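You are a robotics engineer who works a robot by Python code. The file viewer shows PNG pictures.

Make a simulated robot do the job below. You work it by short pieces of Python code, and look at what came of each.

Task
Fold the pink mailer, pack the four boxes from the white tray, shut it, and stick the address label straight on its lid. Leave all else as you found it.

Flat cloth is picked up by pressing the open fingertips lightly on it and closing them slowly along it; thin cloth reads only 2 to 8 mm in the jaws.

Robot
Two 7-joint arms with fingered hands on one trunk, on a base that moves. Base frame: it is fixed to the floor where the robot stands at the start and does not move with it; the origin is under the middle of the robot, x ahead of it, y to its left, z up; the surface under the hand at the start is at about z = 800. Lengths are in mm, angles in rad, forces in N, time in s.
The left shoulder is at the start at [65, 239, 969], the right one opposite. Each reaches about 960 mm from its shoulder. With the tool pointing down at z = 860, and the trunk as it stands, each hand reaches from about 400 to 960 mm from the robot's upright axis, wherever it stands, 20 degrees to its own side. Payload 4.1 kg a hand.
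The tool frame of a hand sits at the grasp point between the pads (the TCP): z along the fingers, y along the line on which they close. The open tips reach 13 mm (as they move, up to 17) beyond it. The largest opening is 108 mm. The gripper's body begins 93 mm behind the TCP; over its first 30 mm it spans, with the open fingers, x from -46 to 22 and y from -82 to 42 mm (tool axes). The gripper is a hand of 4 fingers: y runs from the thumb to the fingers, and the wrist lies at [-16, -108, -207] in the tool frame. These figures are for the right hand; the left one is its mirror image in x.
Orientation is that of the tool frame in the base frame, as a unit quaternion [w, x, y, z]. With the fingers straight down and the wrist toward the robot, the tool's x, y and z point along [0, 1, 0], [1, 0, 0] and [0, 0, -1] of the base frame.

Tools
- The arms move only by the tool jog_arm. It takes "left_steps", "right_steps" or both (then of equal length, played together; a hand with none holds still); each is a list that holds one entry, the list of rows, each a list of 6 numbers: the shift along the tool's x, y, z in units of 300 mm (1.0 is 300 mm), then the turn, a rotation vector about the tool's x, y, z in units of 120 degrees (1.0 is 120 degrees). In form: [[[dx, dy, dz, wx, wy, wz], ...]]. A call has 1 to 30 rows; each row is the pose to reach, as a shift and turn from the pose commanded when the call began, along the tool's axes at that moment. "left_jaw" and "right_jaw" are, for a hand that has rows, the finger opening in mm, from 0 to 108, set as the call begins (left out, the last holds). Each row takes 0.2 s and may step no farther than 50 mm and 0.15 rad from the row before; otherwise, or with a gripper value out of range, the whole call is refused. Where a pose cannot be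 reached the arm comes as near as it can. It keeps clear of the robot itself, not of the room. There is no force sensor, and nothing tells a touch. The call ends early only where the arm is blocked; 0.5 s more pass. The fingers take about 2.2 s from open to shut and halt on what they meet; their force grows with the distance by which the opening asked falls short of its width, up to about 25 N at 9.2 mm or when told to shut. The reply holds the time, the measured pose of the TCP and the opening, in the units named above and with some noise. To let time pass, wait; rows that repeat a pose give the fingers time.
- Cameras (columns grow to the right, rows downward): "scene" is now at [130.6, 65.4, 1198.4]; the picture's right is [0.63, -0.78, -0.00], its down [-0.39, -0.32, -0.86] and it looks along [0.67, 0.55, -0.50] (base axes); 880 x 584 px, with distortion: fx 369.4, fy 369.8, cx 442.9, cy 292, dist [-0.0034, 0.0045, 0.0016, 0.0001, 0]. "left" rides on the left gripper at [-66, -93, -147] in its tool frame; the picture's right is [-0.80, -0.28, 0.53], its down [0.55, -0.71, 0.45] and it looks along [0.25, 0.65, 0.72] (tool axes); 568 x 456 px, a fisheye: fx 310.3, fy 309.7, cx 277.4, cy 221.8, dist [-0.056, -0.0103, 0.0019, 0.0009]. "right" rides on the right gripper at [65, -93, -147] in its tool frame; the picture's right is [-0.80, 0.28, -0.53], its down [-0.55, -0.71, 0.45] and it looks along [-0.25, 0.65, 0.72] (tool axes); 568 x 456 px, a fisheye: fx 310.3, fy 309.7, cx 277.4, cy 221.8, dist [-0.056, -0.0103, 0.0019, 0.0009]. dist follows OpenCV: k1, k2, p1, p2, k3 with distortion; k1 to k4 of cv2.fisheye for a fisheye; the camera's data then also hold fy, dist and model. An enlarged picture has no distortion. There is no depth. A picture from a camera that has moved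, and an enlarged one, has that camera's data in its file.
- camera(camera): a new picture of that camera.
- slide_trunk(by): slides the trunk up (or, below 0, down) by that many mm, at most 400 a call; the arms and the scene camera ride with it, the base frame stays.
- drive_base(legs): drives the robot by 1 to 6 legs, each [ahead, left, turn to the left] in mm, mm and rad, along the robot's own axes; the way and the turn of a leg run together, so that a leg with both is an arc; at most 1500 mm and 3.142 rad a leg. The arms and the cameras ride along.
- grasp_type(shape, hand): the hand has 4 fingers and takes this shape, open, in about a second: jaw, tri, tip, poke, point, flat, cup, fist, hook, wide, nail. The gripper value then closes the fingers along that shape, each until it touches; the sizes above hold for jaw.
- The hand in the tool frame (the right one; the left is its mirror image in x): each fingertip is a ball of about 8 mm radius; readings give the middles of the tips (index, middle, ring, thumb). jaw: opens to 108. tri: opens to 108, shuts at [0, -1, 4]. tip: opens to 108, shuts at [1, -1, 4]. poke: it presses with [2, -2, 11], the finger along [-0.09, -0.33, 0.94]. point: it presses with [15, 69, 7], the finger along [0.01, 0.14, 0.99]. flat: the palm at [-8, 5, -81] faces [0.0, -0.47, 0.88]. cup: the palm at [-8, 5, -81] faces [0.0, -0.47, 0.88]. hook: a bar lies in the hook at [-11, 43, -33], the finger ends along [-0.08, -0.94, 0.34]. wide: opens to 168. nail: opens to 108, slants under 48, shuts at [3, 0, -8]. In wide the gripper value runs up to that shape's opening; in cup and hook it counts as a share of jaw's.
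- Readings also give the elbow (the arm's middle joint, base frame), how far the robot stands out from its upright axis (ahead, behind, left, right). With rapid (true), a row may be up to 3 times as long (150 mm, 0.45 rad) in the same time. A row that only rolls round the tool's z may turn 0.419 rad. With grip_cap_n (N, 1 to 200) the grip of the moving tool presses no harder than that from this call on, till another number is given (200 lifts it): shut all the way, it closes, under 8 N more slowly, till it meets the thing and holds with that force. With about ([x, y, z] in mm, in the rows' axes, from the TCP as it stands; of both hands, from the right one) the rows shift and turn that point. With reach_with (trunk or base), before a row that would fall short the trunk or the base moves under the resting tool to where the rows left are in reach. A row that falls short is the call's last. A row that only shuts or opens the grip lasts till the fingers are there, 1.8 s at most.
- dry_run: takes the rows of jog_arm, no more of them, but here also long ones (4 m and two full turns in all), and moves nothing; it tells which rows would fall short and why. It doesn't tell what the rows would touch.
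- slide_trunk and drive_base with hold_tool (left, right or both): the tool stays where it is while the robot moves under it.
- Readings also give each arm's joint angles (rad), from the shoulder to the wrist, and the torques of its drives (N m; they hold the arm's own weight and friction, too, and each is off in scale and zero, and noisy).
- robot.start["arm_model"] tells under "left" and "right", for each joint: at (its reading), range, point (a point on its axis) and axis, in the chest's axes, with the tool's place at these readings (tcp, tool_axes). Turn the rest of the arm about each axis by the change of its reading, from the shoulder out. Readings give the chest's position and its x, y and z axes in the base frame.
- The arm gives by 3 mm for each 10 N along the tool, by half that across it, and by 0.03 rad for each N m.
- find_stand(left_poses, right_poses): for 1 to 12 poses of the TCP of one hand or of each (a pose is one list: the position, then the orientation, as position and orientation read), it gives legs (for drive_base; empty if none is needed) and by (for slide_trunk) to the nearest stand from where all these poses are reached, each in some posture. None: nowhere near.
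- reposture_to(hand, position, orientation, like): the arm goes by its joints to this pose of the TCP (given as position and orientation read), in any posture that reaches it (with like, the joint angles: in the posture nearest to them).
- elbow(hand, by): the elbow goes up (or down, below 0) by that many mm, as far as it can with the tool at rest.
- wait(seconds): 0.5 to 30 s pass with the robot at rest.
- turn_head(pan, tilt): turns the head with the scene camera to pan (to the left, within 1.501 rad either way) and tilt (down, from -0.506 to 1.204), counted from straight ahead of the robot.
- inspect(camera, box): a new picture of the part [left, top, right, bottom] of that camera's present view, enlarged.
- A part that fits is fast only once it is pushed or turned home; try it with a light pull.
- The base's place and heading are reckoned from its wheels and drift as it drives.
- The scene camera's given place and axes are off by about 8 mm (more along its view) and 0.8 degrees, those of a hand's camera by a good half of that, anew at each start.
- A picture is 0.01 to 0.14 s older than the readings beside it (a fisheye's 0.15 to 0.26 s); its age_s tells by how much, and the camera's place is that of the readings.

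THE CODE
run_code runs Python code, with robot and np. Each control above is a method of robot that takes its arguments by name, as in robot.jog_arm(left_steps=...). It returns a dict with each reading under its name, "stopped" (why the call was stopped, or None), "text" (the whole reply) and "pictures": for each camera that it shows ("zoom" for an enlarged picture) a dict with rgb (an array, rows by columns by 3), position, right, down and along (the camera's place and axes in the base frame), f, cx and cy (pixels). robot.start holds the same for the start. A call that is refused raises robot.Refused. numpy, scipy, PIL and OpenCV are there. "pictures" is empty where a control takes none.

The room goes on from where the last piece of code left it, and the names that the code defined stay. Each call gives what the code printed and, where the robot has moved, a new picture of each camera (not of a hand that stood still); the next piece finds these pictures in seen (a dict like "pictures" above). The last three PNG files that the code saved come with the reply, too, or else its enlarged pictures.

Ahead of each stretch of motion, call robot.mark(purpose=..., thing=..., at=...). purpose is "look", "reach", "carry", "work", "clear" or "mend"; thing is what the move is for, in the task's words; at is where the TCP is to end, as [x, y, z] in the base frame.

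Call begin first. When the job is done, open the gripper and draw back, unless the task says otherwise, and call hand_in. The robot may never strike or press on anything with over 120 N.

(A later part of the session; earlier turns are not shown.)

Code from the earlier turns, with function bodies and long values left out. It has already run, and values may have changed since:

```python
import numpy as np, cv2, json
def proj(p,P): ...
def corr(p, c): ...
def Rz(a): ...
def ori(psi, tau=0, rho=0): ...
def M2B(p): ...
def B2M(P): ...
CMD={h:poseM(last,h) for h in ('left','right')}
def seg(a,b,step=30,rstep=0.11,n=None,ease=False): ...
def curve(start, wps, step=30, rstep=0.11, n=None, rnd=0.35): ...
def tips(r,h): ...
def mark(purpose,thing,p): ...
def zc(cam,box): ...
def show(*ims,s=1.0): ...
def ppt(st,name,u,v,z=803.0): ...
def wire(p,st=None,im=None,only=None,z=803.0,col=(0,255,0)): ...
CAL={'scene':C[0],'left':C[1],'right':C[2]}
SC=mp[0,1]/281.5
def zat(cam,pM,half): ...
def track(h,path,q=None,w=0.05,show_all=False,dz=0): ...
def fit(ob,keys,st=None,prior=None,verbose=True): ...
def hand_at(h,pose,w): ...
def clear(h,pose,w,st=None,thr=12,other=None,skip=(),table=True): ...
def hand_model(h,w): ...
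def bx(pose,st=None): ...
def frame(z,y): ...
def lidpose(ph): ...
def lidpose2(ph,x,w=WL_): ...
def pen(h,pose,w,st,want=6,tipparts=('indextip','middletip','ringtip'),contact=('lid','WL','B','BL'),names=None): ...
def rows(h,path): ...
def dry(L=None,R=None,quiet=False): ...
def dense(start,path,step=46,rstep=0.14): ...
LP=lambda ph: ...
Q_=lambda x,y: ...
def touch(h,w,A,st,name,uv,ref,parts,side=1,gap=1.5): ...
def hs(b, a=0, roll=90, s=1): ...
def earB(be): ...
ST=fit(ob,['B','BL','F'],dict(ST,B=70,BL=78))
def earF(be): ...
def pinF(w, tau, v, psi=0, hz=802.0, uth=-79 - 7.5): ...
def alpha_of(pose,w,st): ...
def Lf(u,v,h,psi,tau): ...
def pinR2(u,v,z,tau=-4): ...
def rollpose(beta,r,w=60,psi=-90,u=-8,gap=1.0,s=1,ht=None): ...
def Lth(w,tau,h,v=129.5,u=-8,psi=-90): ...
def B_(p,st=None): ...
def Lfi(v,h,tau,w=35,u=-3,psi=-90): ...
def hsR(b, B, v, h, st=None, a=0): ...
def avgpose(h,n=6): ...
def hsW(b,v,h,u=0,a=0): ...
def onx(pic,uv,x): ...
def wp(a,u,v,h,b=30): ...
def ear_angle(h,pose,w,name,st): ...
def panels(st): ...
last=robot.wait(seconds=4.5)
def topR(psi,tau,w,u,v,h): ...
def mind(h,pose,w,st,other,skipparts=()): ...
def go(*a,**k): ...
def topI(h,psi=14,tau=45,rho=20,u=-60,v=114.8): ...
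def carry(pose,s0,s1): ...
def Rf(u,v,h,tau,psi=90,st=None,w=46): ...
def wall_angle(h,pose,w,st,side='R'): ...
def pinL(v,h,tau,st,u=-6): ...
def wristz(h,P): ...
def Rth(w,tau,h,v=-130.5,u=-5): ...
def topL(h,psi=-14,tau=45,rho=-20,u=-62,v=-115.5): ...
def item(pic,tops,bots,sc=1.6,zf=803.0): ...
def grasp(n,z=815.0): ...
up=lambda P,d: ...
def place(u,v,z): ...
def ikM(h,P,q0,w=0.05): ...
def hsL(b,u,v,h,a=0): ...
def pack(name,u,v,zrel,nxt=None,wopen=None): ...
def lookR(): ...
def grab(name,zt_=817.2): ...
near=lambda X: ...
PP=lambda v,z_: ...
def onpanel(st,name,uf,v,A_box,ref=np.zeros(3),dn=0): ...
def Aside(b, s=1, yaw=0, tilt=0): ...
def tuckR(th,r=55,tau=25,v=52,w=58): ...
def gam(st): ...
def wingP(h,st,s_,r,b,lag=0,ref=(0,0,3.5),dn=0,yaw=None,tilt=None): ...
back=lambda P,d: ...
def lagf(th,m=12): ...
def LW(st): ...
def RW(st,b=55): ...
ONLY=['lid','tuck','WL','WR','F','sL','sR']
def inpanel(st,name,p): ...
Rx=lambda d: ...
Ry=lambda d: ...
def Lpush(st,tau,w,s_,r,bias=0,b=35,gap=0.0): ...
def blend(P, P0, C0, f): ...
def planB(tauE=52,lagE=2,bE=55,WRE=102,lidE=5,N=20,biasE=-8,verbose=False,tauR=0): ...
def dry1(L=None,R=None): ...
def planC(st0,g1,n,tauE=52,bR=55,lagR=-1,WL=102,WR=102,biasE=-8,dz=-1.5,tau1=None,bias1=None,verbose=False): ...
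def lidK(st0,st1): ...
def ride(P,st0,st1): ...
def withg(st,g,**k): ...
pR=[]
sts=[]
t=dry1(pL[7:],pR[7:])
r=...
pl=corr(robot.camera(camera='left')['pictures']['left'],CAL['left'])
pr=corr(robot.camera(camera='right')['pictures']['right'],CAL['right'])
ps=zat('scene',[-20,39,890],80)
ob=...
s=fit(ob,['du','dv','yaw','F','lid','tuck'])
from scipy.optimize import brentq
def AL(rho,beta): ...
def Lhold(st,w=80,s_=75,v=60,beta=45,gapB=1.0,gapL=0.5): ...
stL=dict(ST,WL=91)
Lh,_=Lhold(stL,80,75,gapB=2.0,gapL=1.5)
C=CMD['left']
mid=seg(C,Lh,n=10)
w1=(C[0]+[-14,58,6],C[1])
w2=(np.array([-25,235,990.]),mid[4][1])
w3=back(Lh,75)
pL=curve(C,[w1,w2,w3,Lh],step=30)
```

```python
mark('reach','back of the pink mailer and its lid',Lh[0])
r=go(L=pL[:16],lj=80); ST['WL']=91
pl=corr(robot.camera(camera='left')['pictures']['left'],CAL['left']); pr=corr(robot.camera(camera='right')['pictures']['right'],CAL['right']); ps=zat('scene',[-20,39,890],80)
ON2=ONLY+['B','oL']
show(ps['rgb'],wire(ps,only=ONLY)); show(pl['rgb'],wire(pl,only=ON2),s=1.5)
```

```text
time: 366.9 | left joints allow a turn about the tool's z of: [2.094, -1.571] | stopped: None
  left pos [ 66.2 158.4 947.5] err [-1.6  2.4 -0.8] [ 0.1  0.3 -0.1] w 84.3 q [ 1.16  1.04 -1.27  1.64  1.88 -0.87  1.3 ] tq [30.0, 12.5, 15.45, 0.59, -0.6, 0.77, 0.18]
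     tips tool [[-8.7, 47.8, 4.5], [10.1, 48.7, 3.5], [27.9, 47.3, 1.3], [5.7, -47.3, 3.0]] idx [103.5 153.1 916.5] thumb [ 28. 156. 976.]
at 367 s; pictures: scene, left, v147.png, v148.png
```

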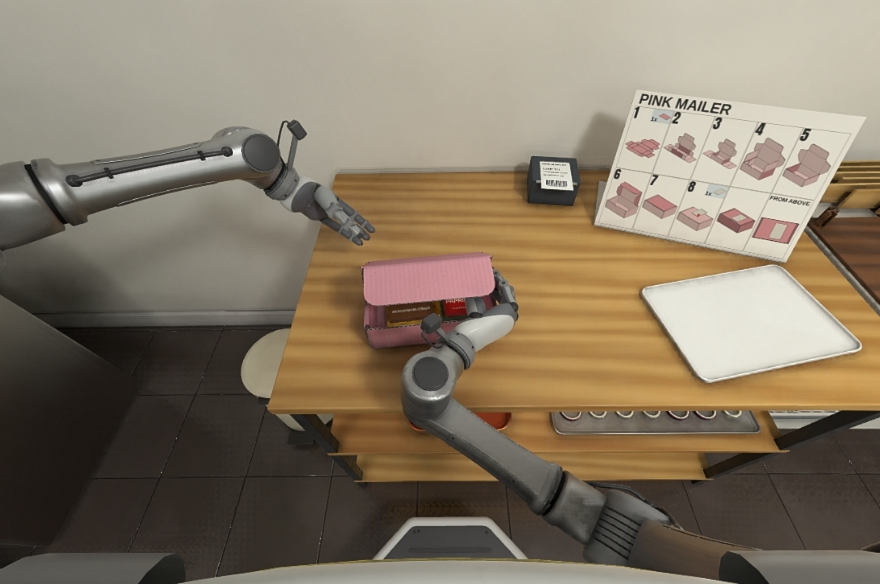

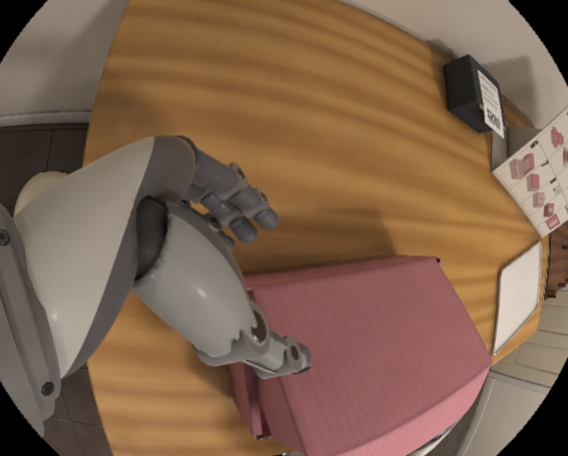

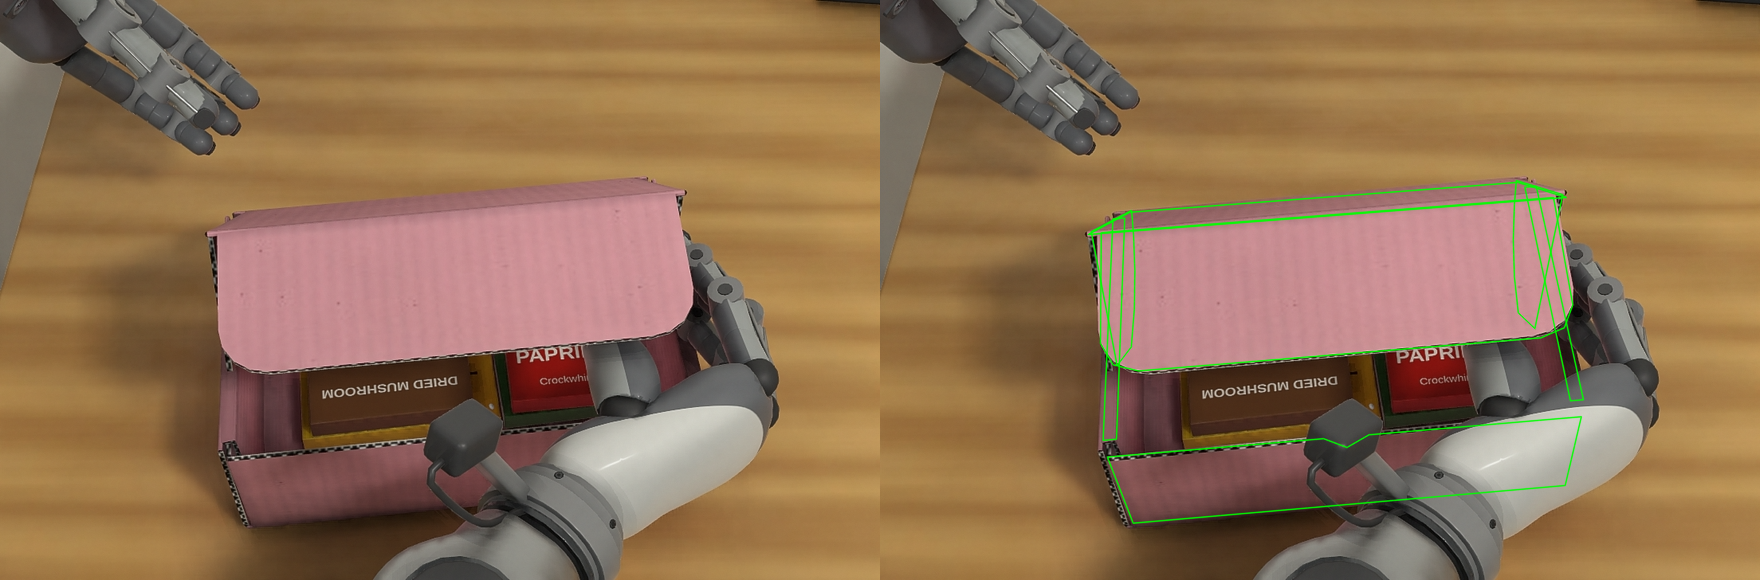

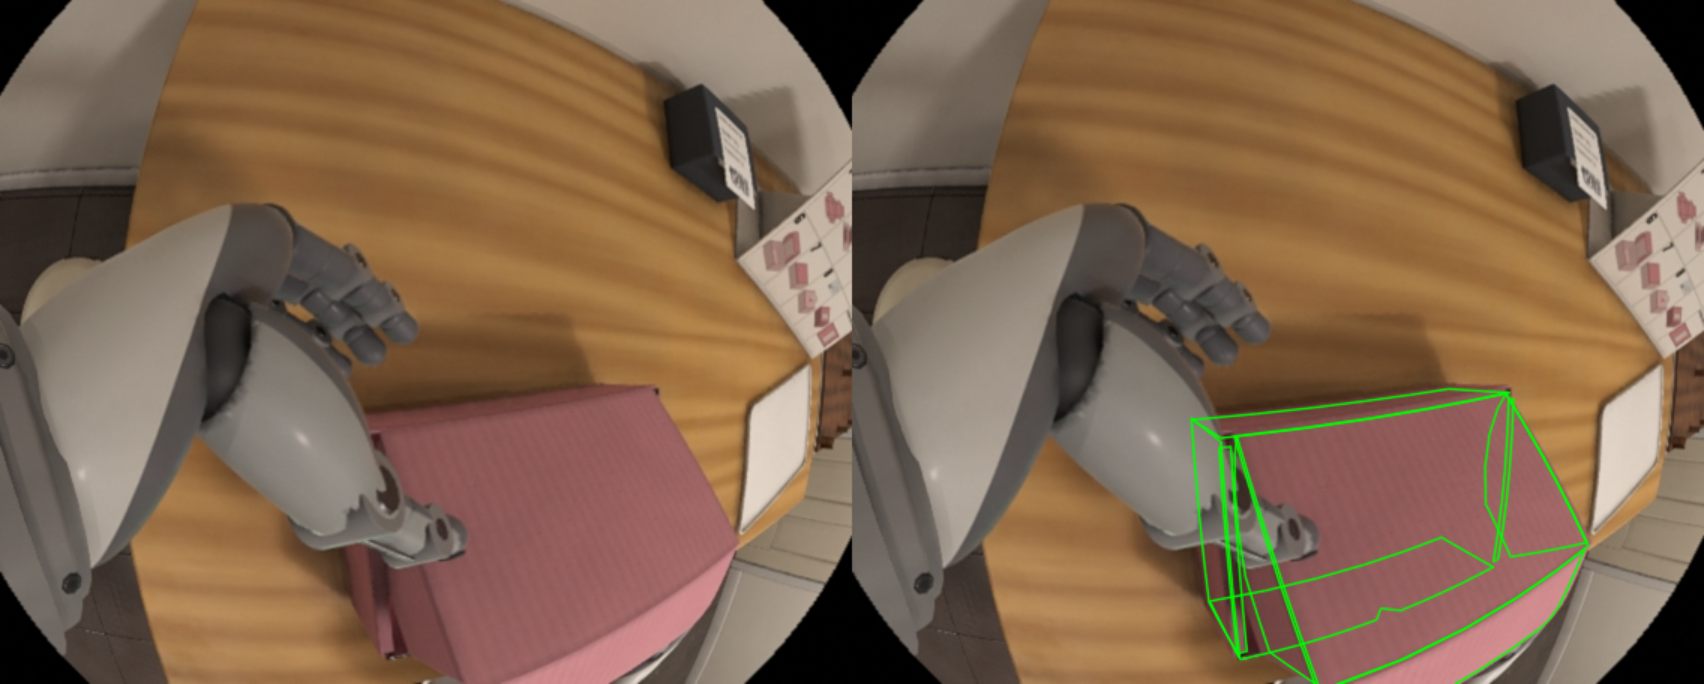

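```python
pl2=zc('left',[200,250,400,450]); ps2=zat('scene',[-50,145,900],32); pl3=zc('left',[340,210,540,410])
show(pl2['rgb'],wire(pl2,only=ON2),wire(pl3,only=ON2)); show(ps2['rgb'],wire(ps2,only=ON2))
```

```text
at 367 s; pictures: v149.png, v150.png
```

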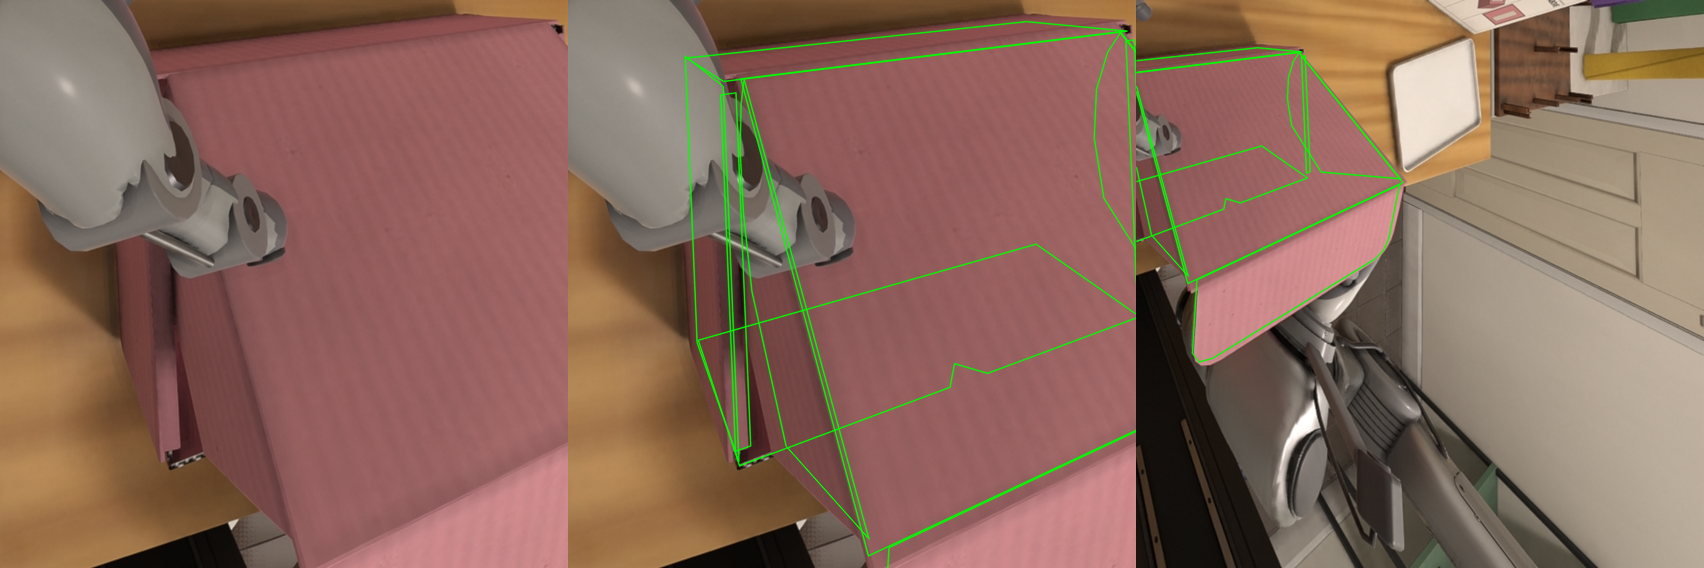

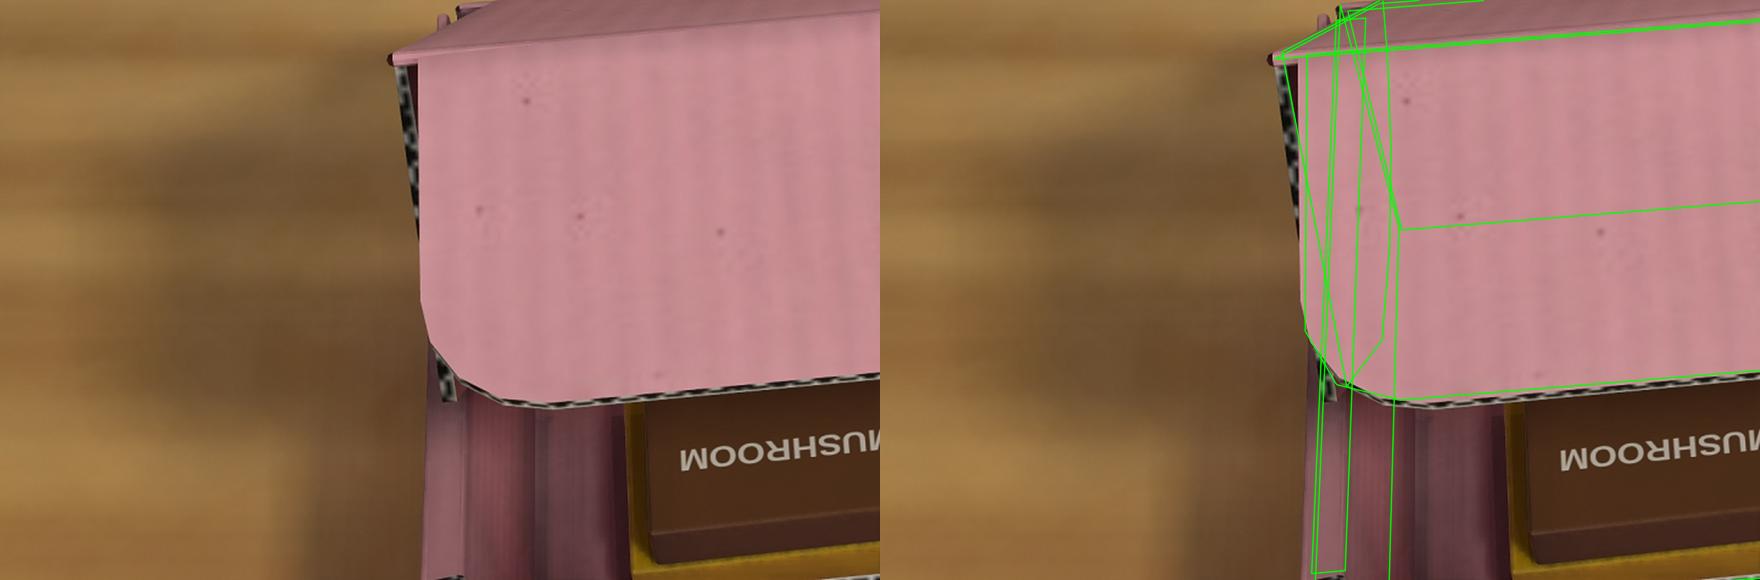

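```python
ST['du']+=1; ST['dv']+=1.5
def Rt(st,r,tau=46,w=60,v=55,gap=1.0):
    return touch('right',w,ori(st['yaw'],tau),st,'tuck',(303+r,v),[-4,-w/2-8,3],('thumbtip',),side=1,gap=1.5+gap)
stR=dict(ST,WR=91)
Lh,_=Lhold(stR,80,75,gapB=1.5,gapL=1.0)
C=CMD['right']; R1=Rt(stR,58); mid=seg(C,R1,n=10)
w1=(C[0]-C[1][:,2]*50+[0,-6,3],C[1]); w2=(np.array([-150,-62,950.]),mid[1][1]); w3=(np.array([-168,20,1020.]),mid[7][1]); w4=(R1[0]+[-28,-6,22],R1[1])
pR=curve(C,[w1,w2,w3,w4,R1],step=32)
for k,P in enumerate(pR):
    w=min(60,10+10*(k+1)); print(P[0].round(0),wristz('right',P).round(0),clear('right',P,w,stR,other=(Lh,80)))
seqT=[(46.5,th,r_) for th,r_ in ((62,56),(72,53),(82,50),(91,47),(98,44),(103,42))]+[(g,104,42) for g in (50,54,58,62,66,68)]
pT=[]
for g,th,r_ in seqT:
    st=withg(stR,g,tuck=th); P=Rt(st,r_); pT.append(P); Lp=Lhold(st,80,75)[0]
    print(g,th,P[0].round(0),wristz('right',P).round(0),clear('right',P,60,st,other=(Lp,80)),'tip',B_(ppt(st,'tuck',375,0,800),st).round(0))
print(dry1(R=pR+pT)); q=track('right',pR+pT)
```

```text
[-51. -77. 929.] [-261.   25.  941.] {'WR': 'ringtip 6', 'oR': 'ringtip 10', 'sR': 'ringtip 10'}
[-70. -80. 933.] [-281.   22.  944.] {}
[-92. -79. 937.] [-305.   19.  946.] {}
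[-109.  -74.  941.] [-325.   16.  948.] {}
[-126.  -69.  945.] [-345.   14.  949.] {}
[-140.  -63.  949.] [-362.   11.  953.] {}
[-148.  -56.  955.] [-373.    9.  958.] {}
[-153.  -48.  962.] [-380.    7.  965.] {}
[-155.  -40.  969.] [-384.    6.  973.] {}
[-157.  -31.  976.] [-388.    4.  982.] {}
[-159.  -23.  983.] [-391.    3.  993.] {}
[-160.  -14.  991.] [-394.    1. 1004.] {}
[-162.   -6.  998.] [-396.    1. 1017.] {}
[-164.    3. 1005.] [-397.    1. 1029.] {}
[-164.   12. 1012.] [-396.    2. 1042.] {}
[-161.   22. 1018.] [-392.    6. 1055.] {}
[-155.   34. 1023.] [-383.   12. 1067.] {}
[-142.   50. 1026.] [-369.   22. 1077.] {}
[-129.   64. 1029.] [-354.   33. 1087.] {}
[-116.   78. 1031.] [-338.   43. 1095.] {}
[-100.   84. 1021.] [-322.   49. 1087.] {}
[ -87.   87. 1010.] [-308.   52. 1077.] {'tuck': 'thumbtip 1'}
46.5 62 [ -84.   87. 1003.] [-306.   52. 1069.] {'tuck': 'thumbtip 1'} tip [-96.   0. 960.]
46.5 72 [-79.  88. 994.] [-301.   52. 1061.] {'tuck': 'thumbtip 1'} tip [-91.   0. 948.]
46.5 82 [-73.  88. 988.] [-295.   53. 1054.] {'tuck': 'thumbtip 1'} tip [-85.  -0. 938.]
46.5 91 [-67.  89. 983.] [-289.   53. 1049.] {'tuck': 'thumbtip 1'} tip [-77.   0. 929.]
46.5 98 [-62.  89. 981.] [-283.   54. 1047.] {'tuck': 'thumbtip 1'} tip [-70.  -0. 923.]
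46.5 103 [-58.  90. 980.] [-280.   54. 1046.] {'tuck': 'thumbtip 1'} tip [-65.   0. 920.]
50 104 [-61.  89. 971.] [-283.   54. 1037.] {'tuck': 'thumbtip 1'} tip [-66.   0. 910.]
54 104 [-65.  89. 961.] [-287.   54. 1027.] {'tuck': 'thumbtip 1'} tip [-68.  -0. 900.]
58 104 [-68.  89. 951.] [-290.   53. 1017.] {'tuck': 'thumbtip 1'} tip [-69.  -0. 890.]
62 104 [-71.  88. 940.] [-293.   53. 1006.] {'tuck': 'thumbtip 1'} tip [-69.  -0. 879.]
66 104 [-73.  88. 930.] [-294.   53.  996.] {'tuck': 'thumbtip 1'} tip [-69.  -0. 869.]
68 104 [-73.  88. 925.] [-295.   53.  991.] {'F': 'thumbtip 12', 'tuck': 'thumbtip 1', 'HAND': 'indextip-thumb 26'} tip [-68.   0. 864.]
every row is in reach
max err 0.0 min margin 0.05 end q [ 0.19  0.02 -1.07  1.82 -1.11 -1.15  1.18] elbow [-437. -219.  862.]
at 367 s; pictures: scene
```

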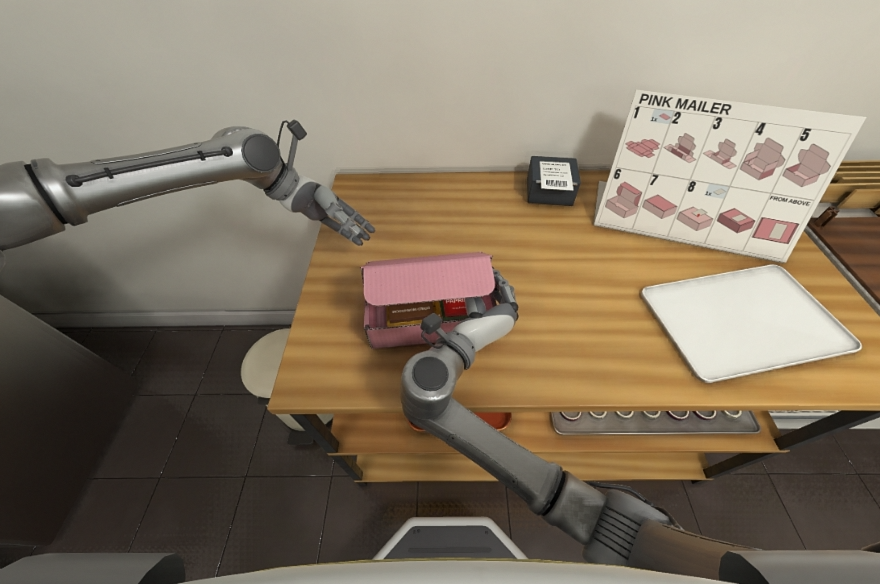

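```python
offL=np.array([1.6,-2.0,0.8])
LhC=(Lh[0]+offL,Lh[1])
w2=(np.array([-138,-64,950.]),mid[1][1]); w3=(np.array([-154,18,1020.]),mid[7][1])
C1=(C[0]+[0,-4,0],C[1])
pR=[C1,(C[0]-C[1][:,2]*3+[0,-6,1],C[1])]; pR+=curve(pR[-1],[w1,w2,w3,w4,up(R1,5)],step=32)
for k,P in enumerate(pR):
    c=clear('right',P,min(60,10*(k+1)),stR,other=(Lh,80))
    if c: print(k,P[0].round(0),c)
t=dry1(R=pR); print(t)
mark('reach','back of the pink mailer and its lid',Lh[0])
r=go(L=curve(CMD['left'],[back(LhC,45),LhC],step=22))
pl=corr(robot.camera(camera='left')['pictures']['left'],CAL['left']); pl2=zc('left',[180,170,400,390])
show(pl2['rgb'],wire(pl2,only=ON2))
print([inpanel(stR,'lid',x) for x in tips(r,'left')[3:]],[B_(x).round(1) for x in tips(r,'left')])
```

```text
0 [-34. -79. 926.] {'WR': 'thumbtip 3', 'oR': 'ringtip 8', 'sR': 'ringtip 7', 'iR': 'ringtip 10'}
1 [-37. -81. 928.] {'WR': 'thumbtip 7', 'oR': 'ringtip 10', 'sR': 'ringtip 10'}
23 [ -87.   87. 1015.] {'tuck': 'thumbtip 6'}
every row is in reach
time: 368.5 | left joints allow a turn about the tool's z of: [2.094, -1.571] | stopped: None
  left pos [ 45.6  98.6 909. ] err [-0.7  2.6 -1. ] [0.1 0.2 0.1] w 84.3 q [ 1.17  0.94 -1.36  1.68  1.78 -0.8   1.42] tq [28.13, 9.58, 14.01, 0.29, -0.63, 0.27, -0.04]
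     tips tool [[-8.7, 47.8, 4.5], [10.1, 48.7, 3.5], [27.9, 47.3, 1.3], [5.7, -47.3, 3.0]] idx [ 81.9  92.5 876.9] thumb [  8.1  97.2 938.5]
[array([ 73.6, -49.6, -10.2])] [array([106.9,  49.7, 876.9]), array([ 98.5,  63.7, 867.5]), array([ 89.6,  77.9, 860.8]), array([ 33.8,  60.7, 938.5])]
at 369 s; pictures: scene, left, v151.png
```

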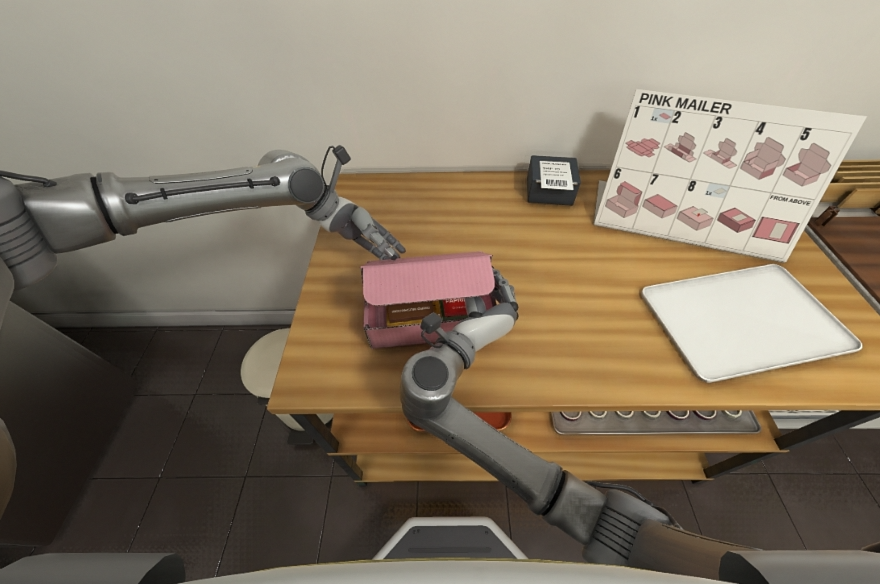

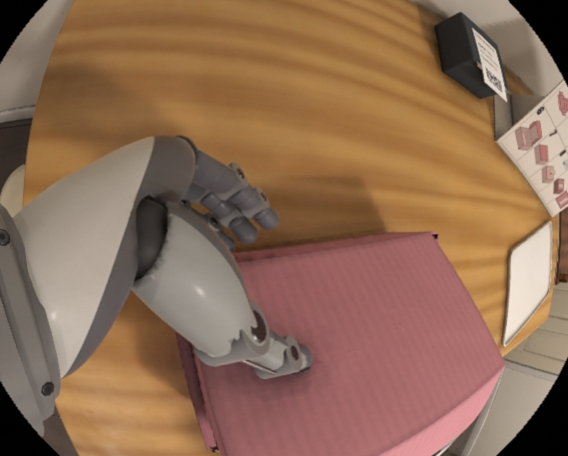

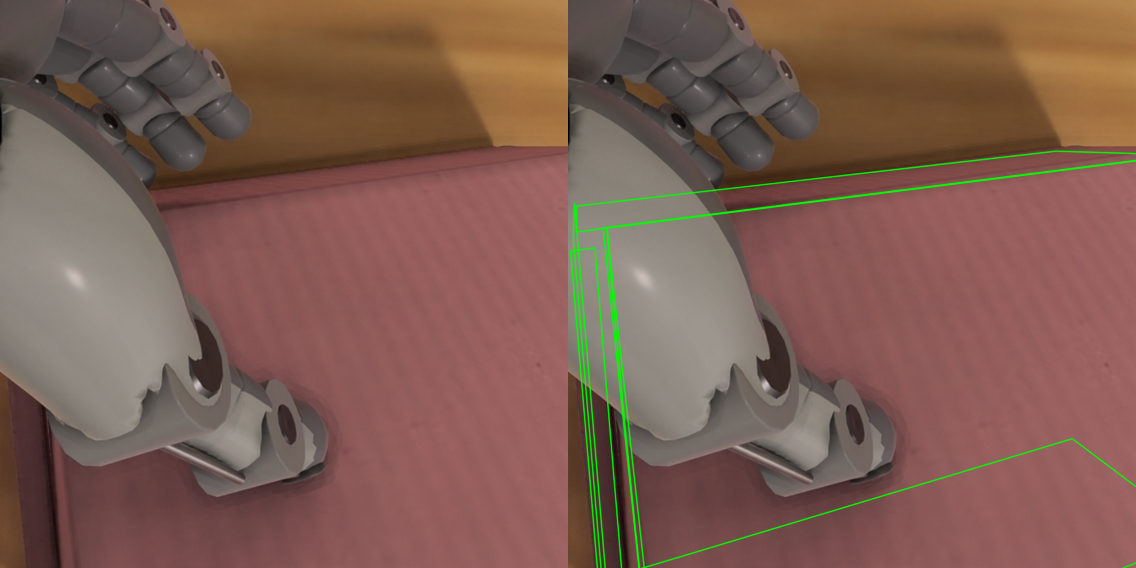

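```python
mark('reach','tuck flap of the lid',R1[0])
r=go(R=pR,rj=60); ST['WR']=91
pl=corr(robot.camera(camera='left')['pictures']['left'],CAL['left']); pr=corr(robot.camera(camera='right')['pictures']['right'],CAL['right']); ps=zat('scene',[-20,39,890],80)
show(ps['rgb'],wire(ps,only=ONLY)); show(wire(pl,only=ONLY),wire(pr,only=ONLY),s=1.5)
```

```text
time: 373.8 | right joints allow a turn about the tool's z of: [0.349, -4.712] | stopped: None
  right pos [ -85.8   89.8 1014.5] err [ 0.8  2.7 -1. ] [-0.2 -0.  -0. ] w 59.5 q [ 0.46  0.06 -1.2   2.03 -0.92 -1.53  1.08] tq [10.03, -8.63, 4.48, 8.28, -0.89, 1.01, 0.06]
     tips tool [[9.2, 36.7, 4.1], [-10.2, 38.2, 4.4], [-26.6, 38.2, -0.1], [-3.9, -38.1, 2.7]] idx [ -58.2  101.5 1038. ] thumb [-109.9   83.7  985.2]
at 374 s; pictures: scene, right, v152.png, v153.png
```

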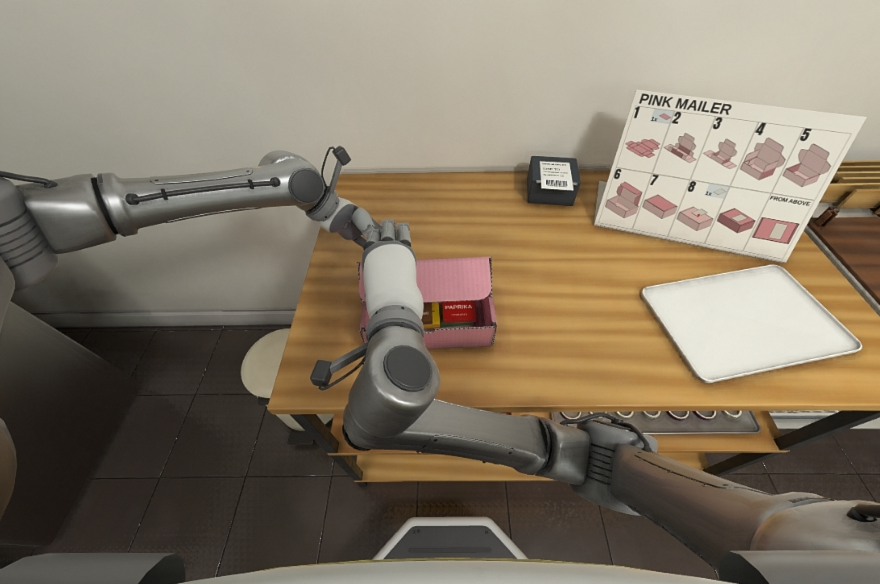

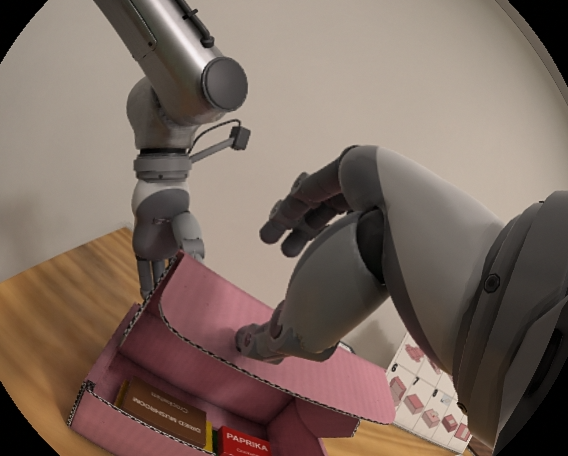

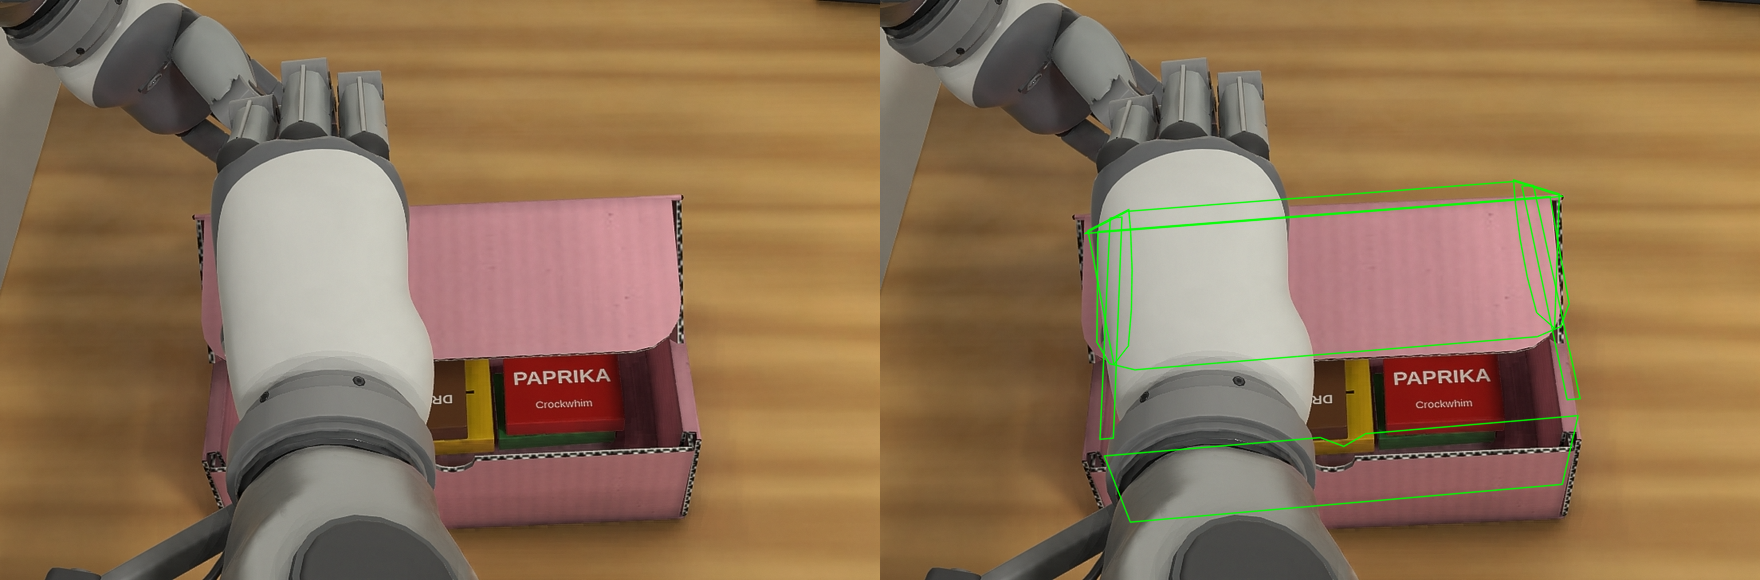

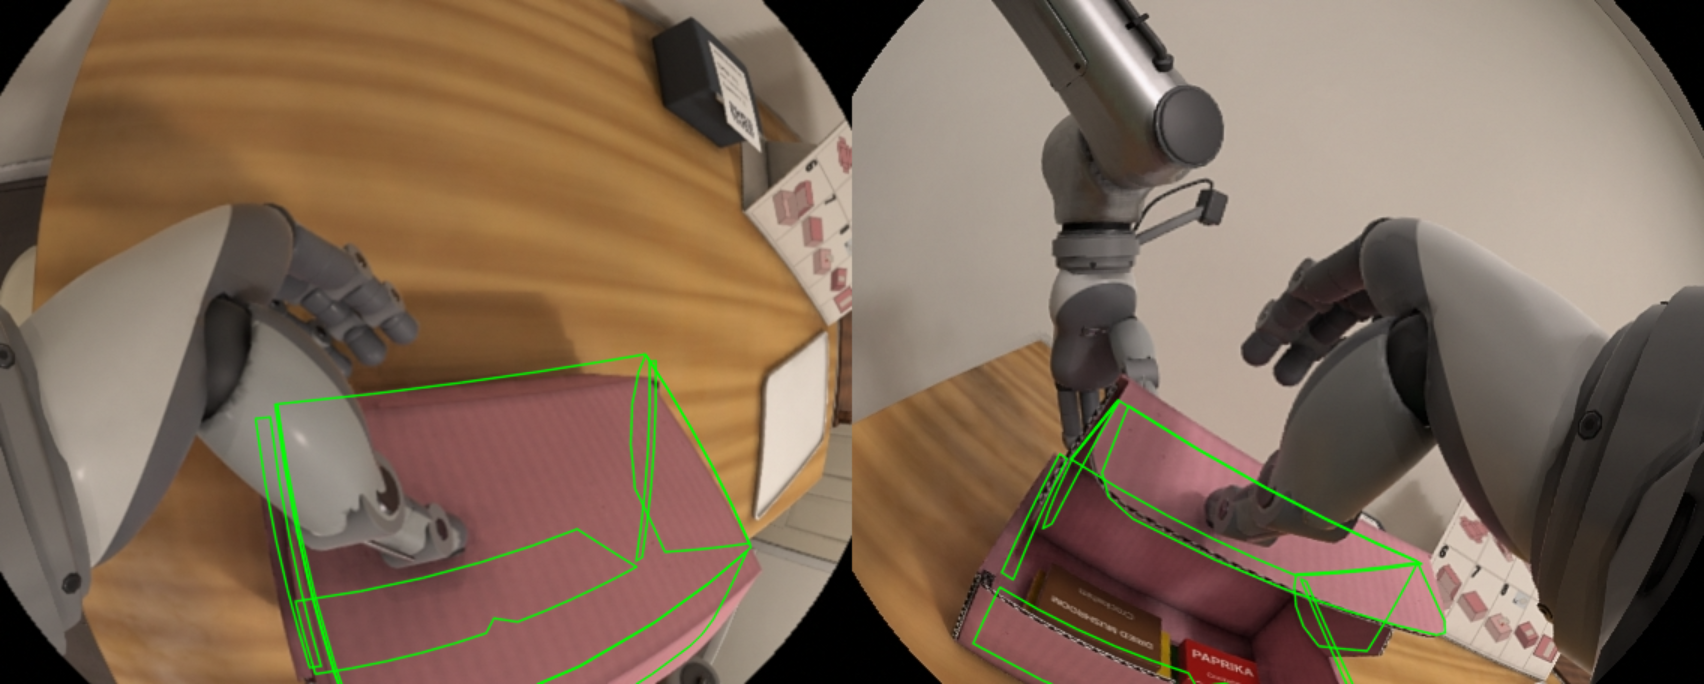

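```python
ob=[(ps,'F',(-154.3,117.8,801.5),(210,471)),(ps,'F',(-154.3,-117.8,801.5),(697,449)),(ps,'F',(-77.5,-117.8,800),(682,518)),(ps,'lid',(302,110.5,800),(194,216)),(ps,'lid',(302,-110.5,800),(682,197)),(ps,'tuck',(375,-88,800),(646,350)),
(ps,'WR',(273.3,-178.2,801.5),(681,342)),(ps,'WL',(273.3,178.2,801.5),(212,361)),
(pr,'F',(-154.3,117.8,801.5),(85,388)),(pr,'F',(-77.5,117.8,800),(69,424)),(pr,'lid',(302,110.5,800),(181,251)),(pr,'WL',(273.3,178.2,801.5),(120,349)),(pr,'WR',(273.3,-178.2,801.5),(354,435)),
(pl,'B',(154,-117.8,800),(426,252)),(pl,'lid',(302,-110.5,800),(507,380))]
s=fit(ob,['du','dv','yaw','F','B','lid','tuck','WL','WR','pitch']); s=fit(ob,['du','dv','yaw','F','B','lid','tuck','WL','WR'])
pr2=zc('right',[50,240,260,450]); pr3=zc('right',[250,330,400,456]); ps2=zat('scene',[-60,-75,900],32)
show(pr2['rgb'],wire(pr2,s,only=ON2),pr3['rgb']); show(ps2['rgb'],wire(ps2,s,only=ON2))
print([inpanel(s,'lid',x) for x in tips(last,'left')[3:]],[B_(x,s).round(1) for x in tips(last,'left')],gam(s))
```

```text
{'du': -40.9, 'dv': 35.2, 'yaw': 2.7, 'F': 80.3, 'B': 89.0, 'lid': 48.0, 'tuck': 64.6, 'WL': 89.7, 'WR': 88.6, 'pitch': 4.8} rms mm 2.12
{'du': -32.7, 'dv': 35.5, 'yaw': 2.6, 'F': 85.6, 'B': 90.2, 'lid': 42.0, 'tuck': 64.4, 'WL': 89.6, 'WR': 88.8} rms mm 2.27
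[array([ 65.5, -49.9, -14.4])] [array([117.2,  52.1, 876.6]), array([108.2,  65.7, 867.2]), array([ 98.8,  79.5, 860.5]), array([ 44.3,  60.4, 938.8])] 42.1620545292858
at 374 s; pictures: v154.png, v155.png
```

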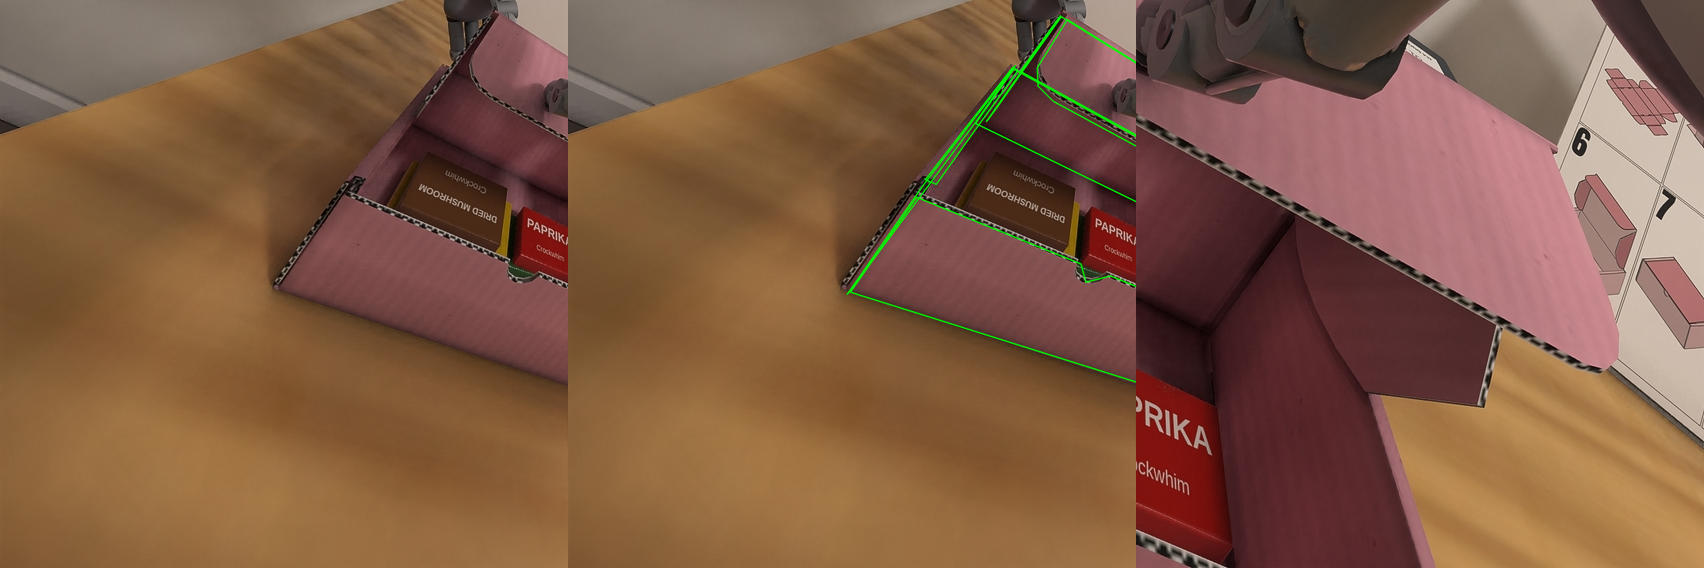

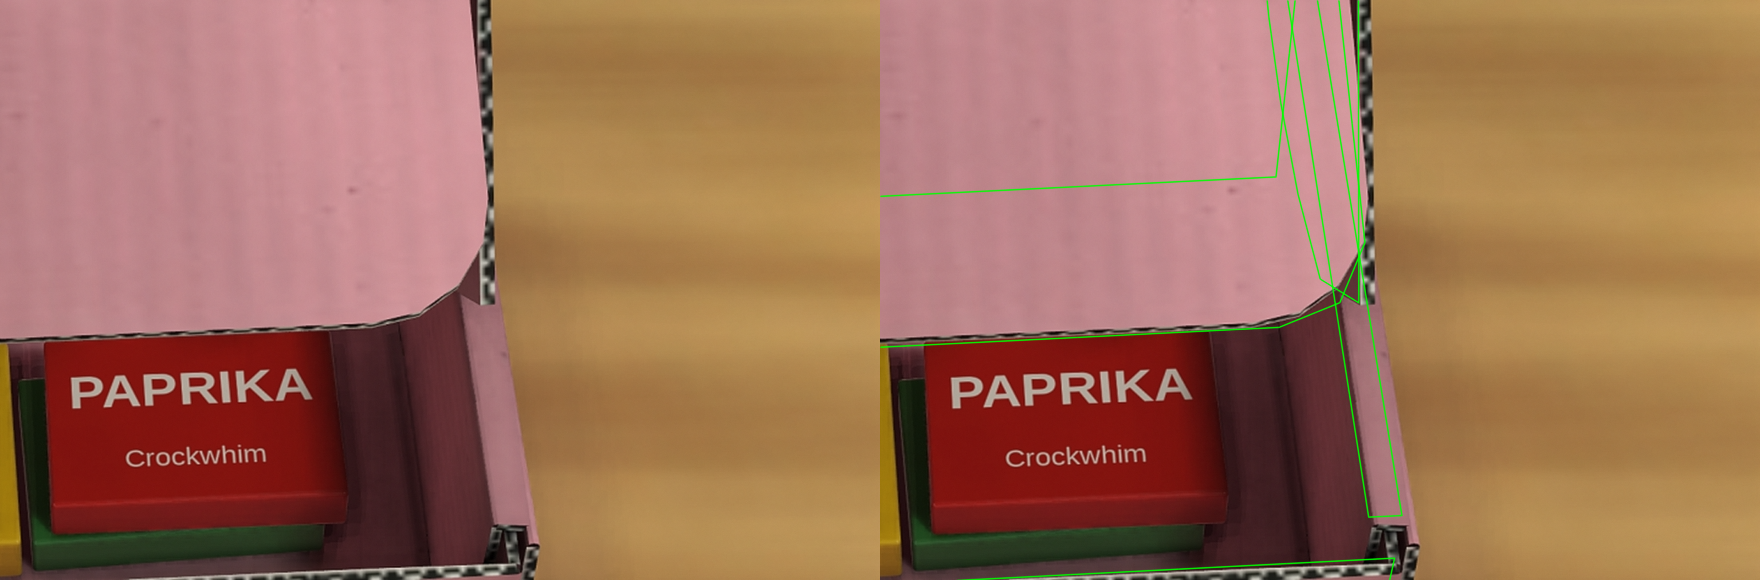

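```python
def resid(ob,st):
    P=panels(st)
    for p,name,pt,uv in ob:
        X=(P[name][0]@[pt[0]*SC,pt[1]*SC,pt[2] if len(pt)>2 else 803,1])[:3]; W=M2B(X)
        print('  ',name,pt,uv,((proj(p,W)[0]-uv)*((W-p['position'])@p['along'])/p['f']).round(1))
resid(ob,s)
pl2=zc('left',[300,220,540,456]); show(pl2['rgb'],wire(pl2,s,only=ON2),wire(pr3,s,only=ON2))
```

```text
F (-154.3, 117.8, 801.5) (210, 471) [0.3 0.4]
   F (-154.3, -117.8, 801.5) (697, 449) [-2.7 -0.9]
   F (-77.5, -117.8, 800) (682, 518) [-2.8 -0.6]
   lid (302, 110.5, 800) (194, 216) [-0.8  1.4]
   lid (302, -110.5, 800) (682, 197) [-1.1 -0.5]
   tuck (375, -88, 800) (646, 350) [-0.2 -0. ]
   WR (273.3, -178.2, 801.5) (681, 342) [-0.5  0.1]
   WL (273.3, 178.2, 801.5) (212, 361) [0.2 2.2]
   F (-154.3, 117.8, 801.5) (85, 388) [1.3 2.7]
   F (-77.5, 117.8, 800) (69, 424) [1.4 4.1]
   lid (302, 110.5, 800) (181, 251) [-0.9  1. ]
   WL (273.3, 178.2, 801.5) (120, 349) [ 3.6 -5.7]
   WR (273.3, -178.2, 801.5) (354, 435) [0.7 2. ]
   B (154, -117.8, 800) (426, 252) [ 6.8 -0. ]
   lid (302, -110.5, 800) (507, 380) [-1.6 -1.2]
at 374 s; pictures: v156.png
```

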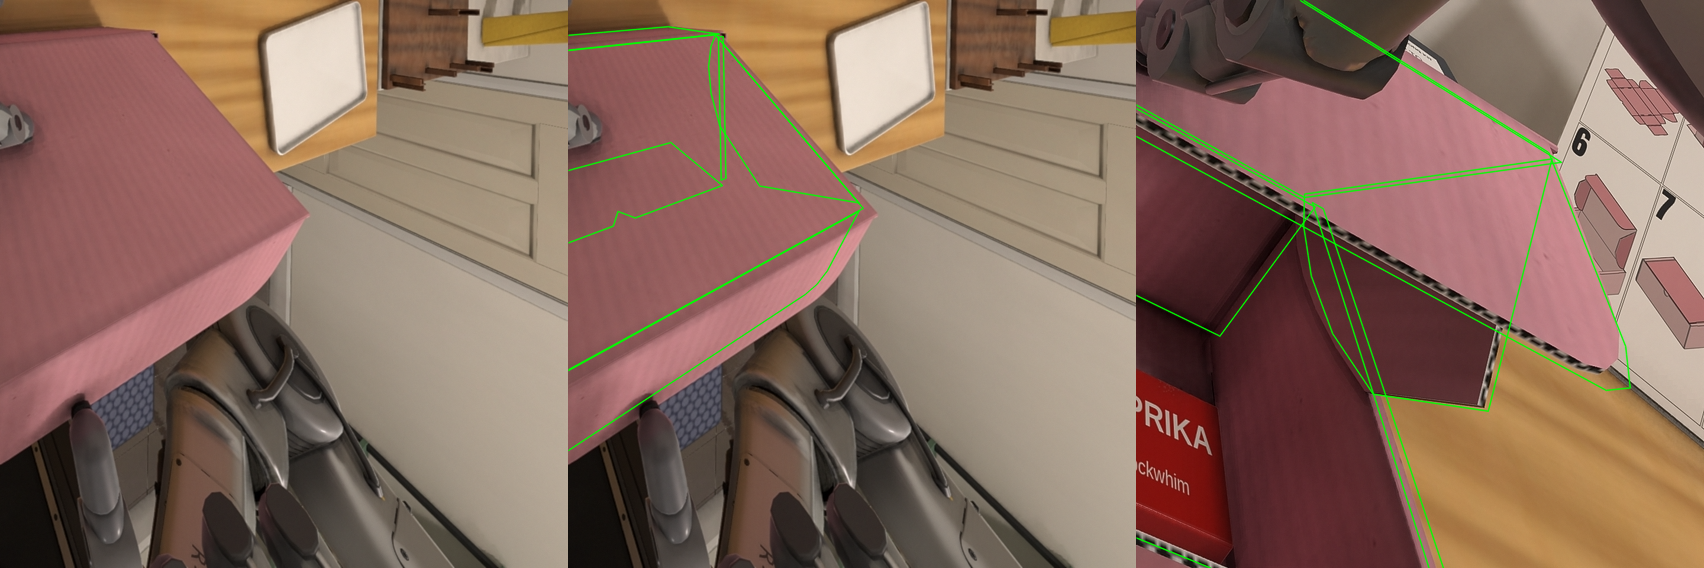

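```python
ST.update(s); ST.update(B=89.5,lid=42.7,tuck=62,WL=90,WR=90)
x=(np.linalg.inv(panels(ST)['tuck'][0])@np.r_[tips(last,'right')[3],1])[:3]; print('thumb on tuck',x[0]/SC-303,x[1],x[2]-801.5)
offL=np.array([0.7,-2.5,1.0]); offR=np.array([-0.5,-2.5,0.5])
def pair(st,r_,gapB=0.5):
    a=Lhold(st,80,75,gapB=gapB,gapL=0.5)[0]; b=Rt(st,r_,v=57)
    return (a[0]+offL,a[1]),(b[0]+offR,b[1])
seqT=[(42.5,66,56),(43,72,54),(44,80,51),(45,88,48),(46.5,95,45),(48.5,100,43),(51,103,42),(54,104,42),(57,104,42),(59,104,42)]
pL=[];pR=[]
for i,(g,th,r_) in enumerate(seqT):
    st=withg(ST,g,tuck=th); a,b=pair(st,r_,gapB=[4,1.5][i] if i<2 else 0.5); pL.append(a); pR.append(b)
    print(g,th,a[0].round(0),b[0].round(0),clear('right',b,60,st,other=(a,80)))
t=dry1(pL,pR); print(t, CMD['left'][0],CMD['right'][0])
if 'every row' in t:
    mark('work','fold the tuck flap under and lower the lid',pR[-1][0])
    r=go(pL,pR); ST.update(st)
pl=corr(robot.camera(camera='left')['pictures']['left'],CAL['left']); pr=corr(robot.camera(camera='right')['pictures']['right'],CAL['right']); ps=zat('scene',[-40,39,880],80)
show(ps['rgb'],wire(ps,only=ONLY)); show(wire(pl,only=ONLY),wire(pr,only=ONLY),s=1.5)
```

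```text
thumb on tuck 53.6984993813208 51.70008604080577 -9.20519950404946
42.5 66 [ 37.  95. 913.] [ -89.   91. 1010.] {'tuck': 'thumbtip 2'}
43 72 [ 36.  95. 911.] [ -87.   91. 1004.] {'tuck': 'thumbtip 2'}
44 80 [ 35.  95. 911.] [-84.  92. 996.] {'tuck': 'thumbtip 2'}
45 88 [ 34.  95. 910.] [-79.  92. 989.] {'tuck': 'thumbtip 2'}
46.5 95 [ 33.  95. 910.] [-76.  92. 982.] {'tuck': 'thumbtip 2'}
48.5 100 [ 32.  94. 909.] [-75.  92. 976.] {'tuck': 'thumbtip 2'}
51 103 [ 31.  94. 908.] [-75.  92. 969.] {'tuck': 'thumbtip 2'}
54 104 [ 29.  94. 907.] [-78.  92. 961.] {'tuck': 'thumbtip 2'}
57 104 [ 27.  94. 905.] [-80.  92. 954.] {'tuck': 'thumbtip 2'}
59 104 [ 26.  94. 904.] [-82.  92. 949.] {'tuck': 'thumbtip 2'}
every row is in reach [ 46.33505345  96.04898689 909.95614193] [ -86.56341826   87.06787761 1015.49394157]
time: 376.3 | left joints allow a turn about the tool's z of: [2.269, -2.094] | right joints allow a turn about the tool's z of: [0.349, -4.189] | stopped: None
  left pos [ 24.8  96.3 903.2] err [-1.3  2.1 -1.2] [0.3 0.1 0. ] w 83.7 q [ 1.14  1.   -1.41  1.84  1.52 -0.67  1.53] tq [26.4, 10.98, 13.6, 0.58, -0.76, 0.58, -0.08]
     tips tool [[-8.7, 47.8, 4.5], [10.1, 48.7, 3.5], [27.9, 47.3, 1.3], [5.3, -47.3, 2.2]] idx [ 65.3  89.  876.9] thumb [-16.3  96.4 927.3]
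  right pos [-82.7  92.2 946.6] err [-1.1  0.5 -2.1] [-0.3 -0.1  0.1] w 60.0 q [ 0.4   0.09 -1.24  1.87 -1.   -1.46  1.25] tq [9.32, -7.22, 5.46, 9.07, -0.98, 0.28, -0.02]
     tips tool [[9.2, 36.7, 4.1], [-10.2, 38.2, 4.4], [-26.6, 38.2, -0.1], [-3.9, -38.1, 2.7]] idx [-54.7 102.9 970.1] thumb [-106.9   87.   917.3]
at 376 s; pictures: scene, right, left, v157.png, v158.png
```

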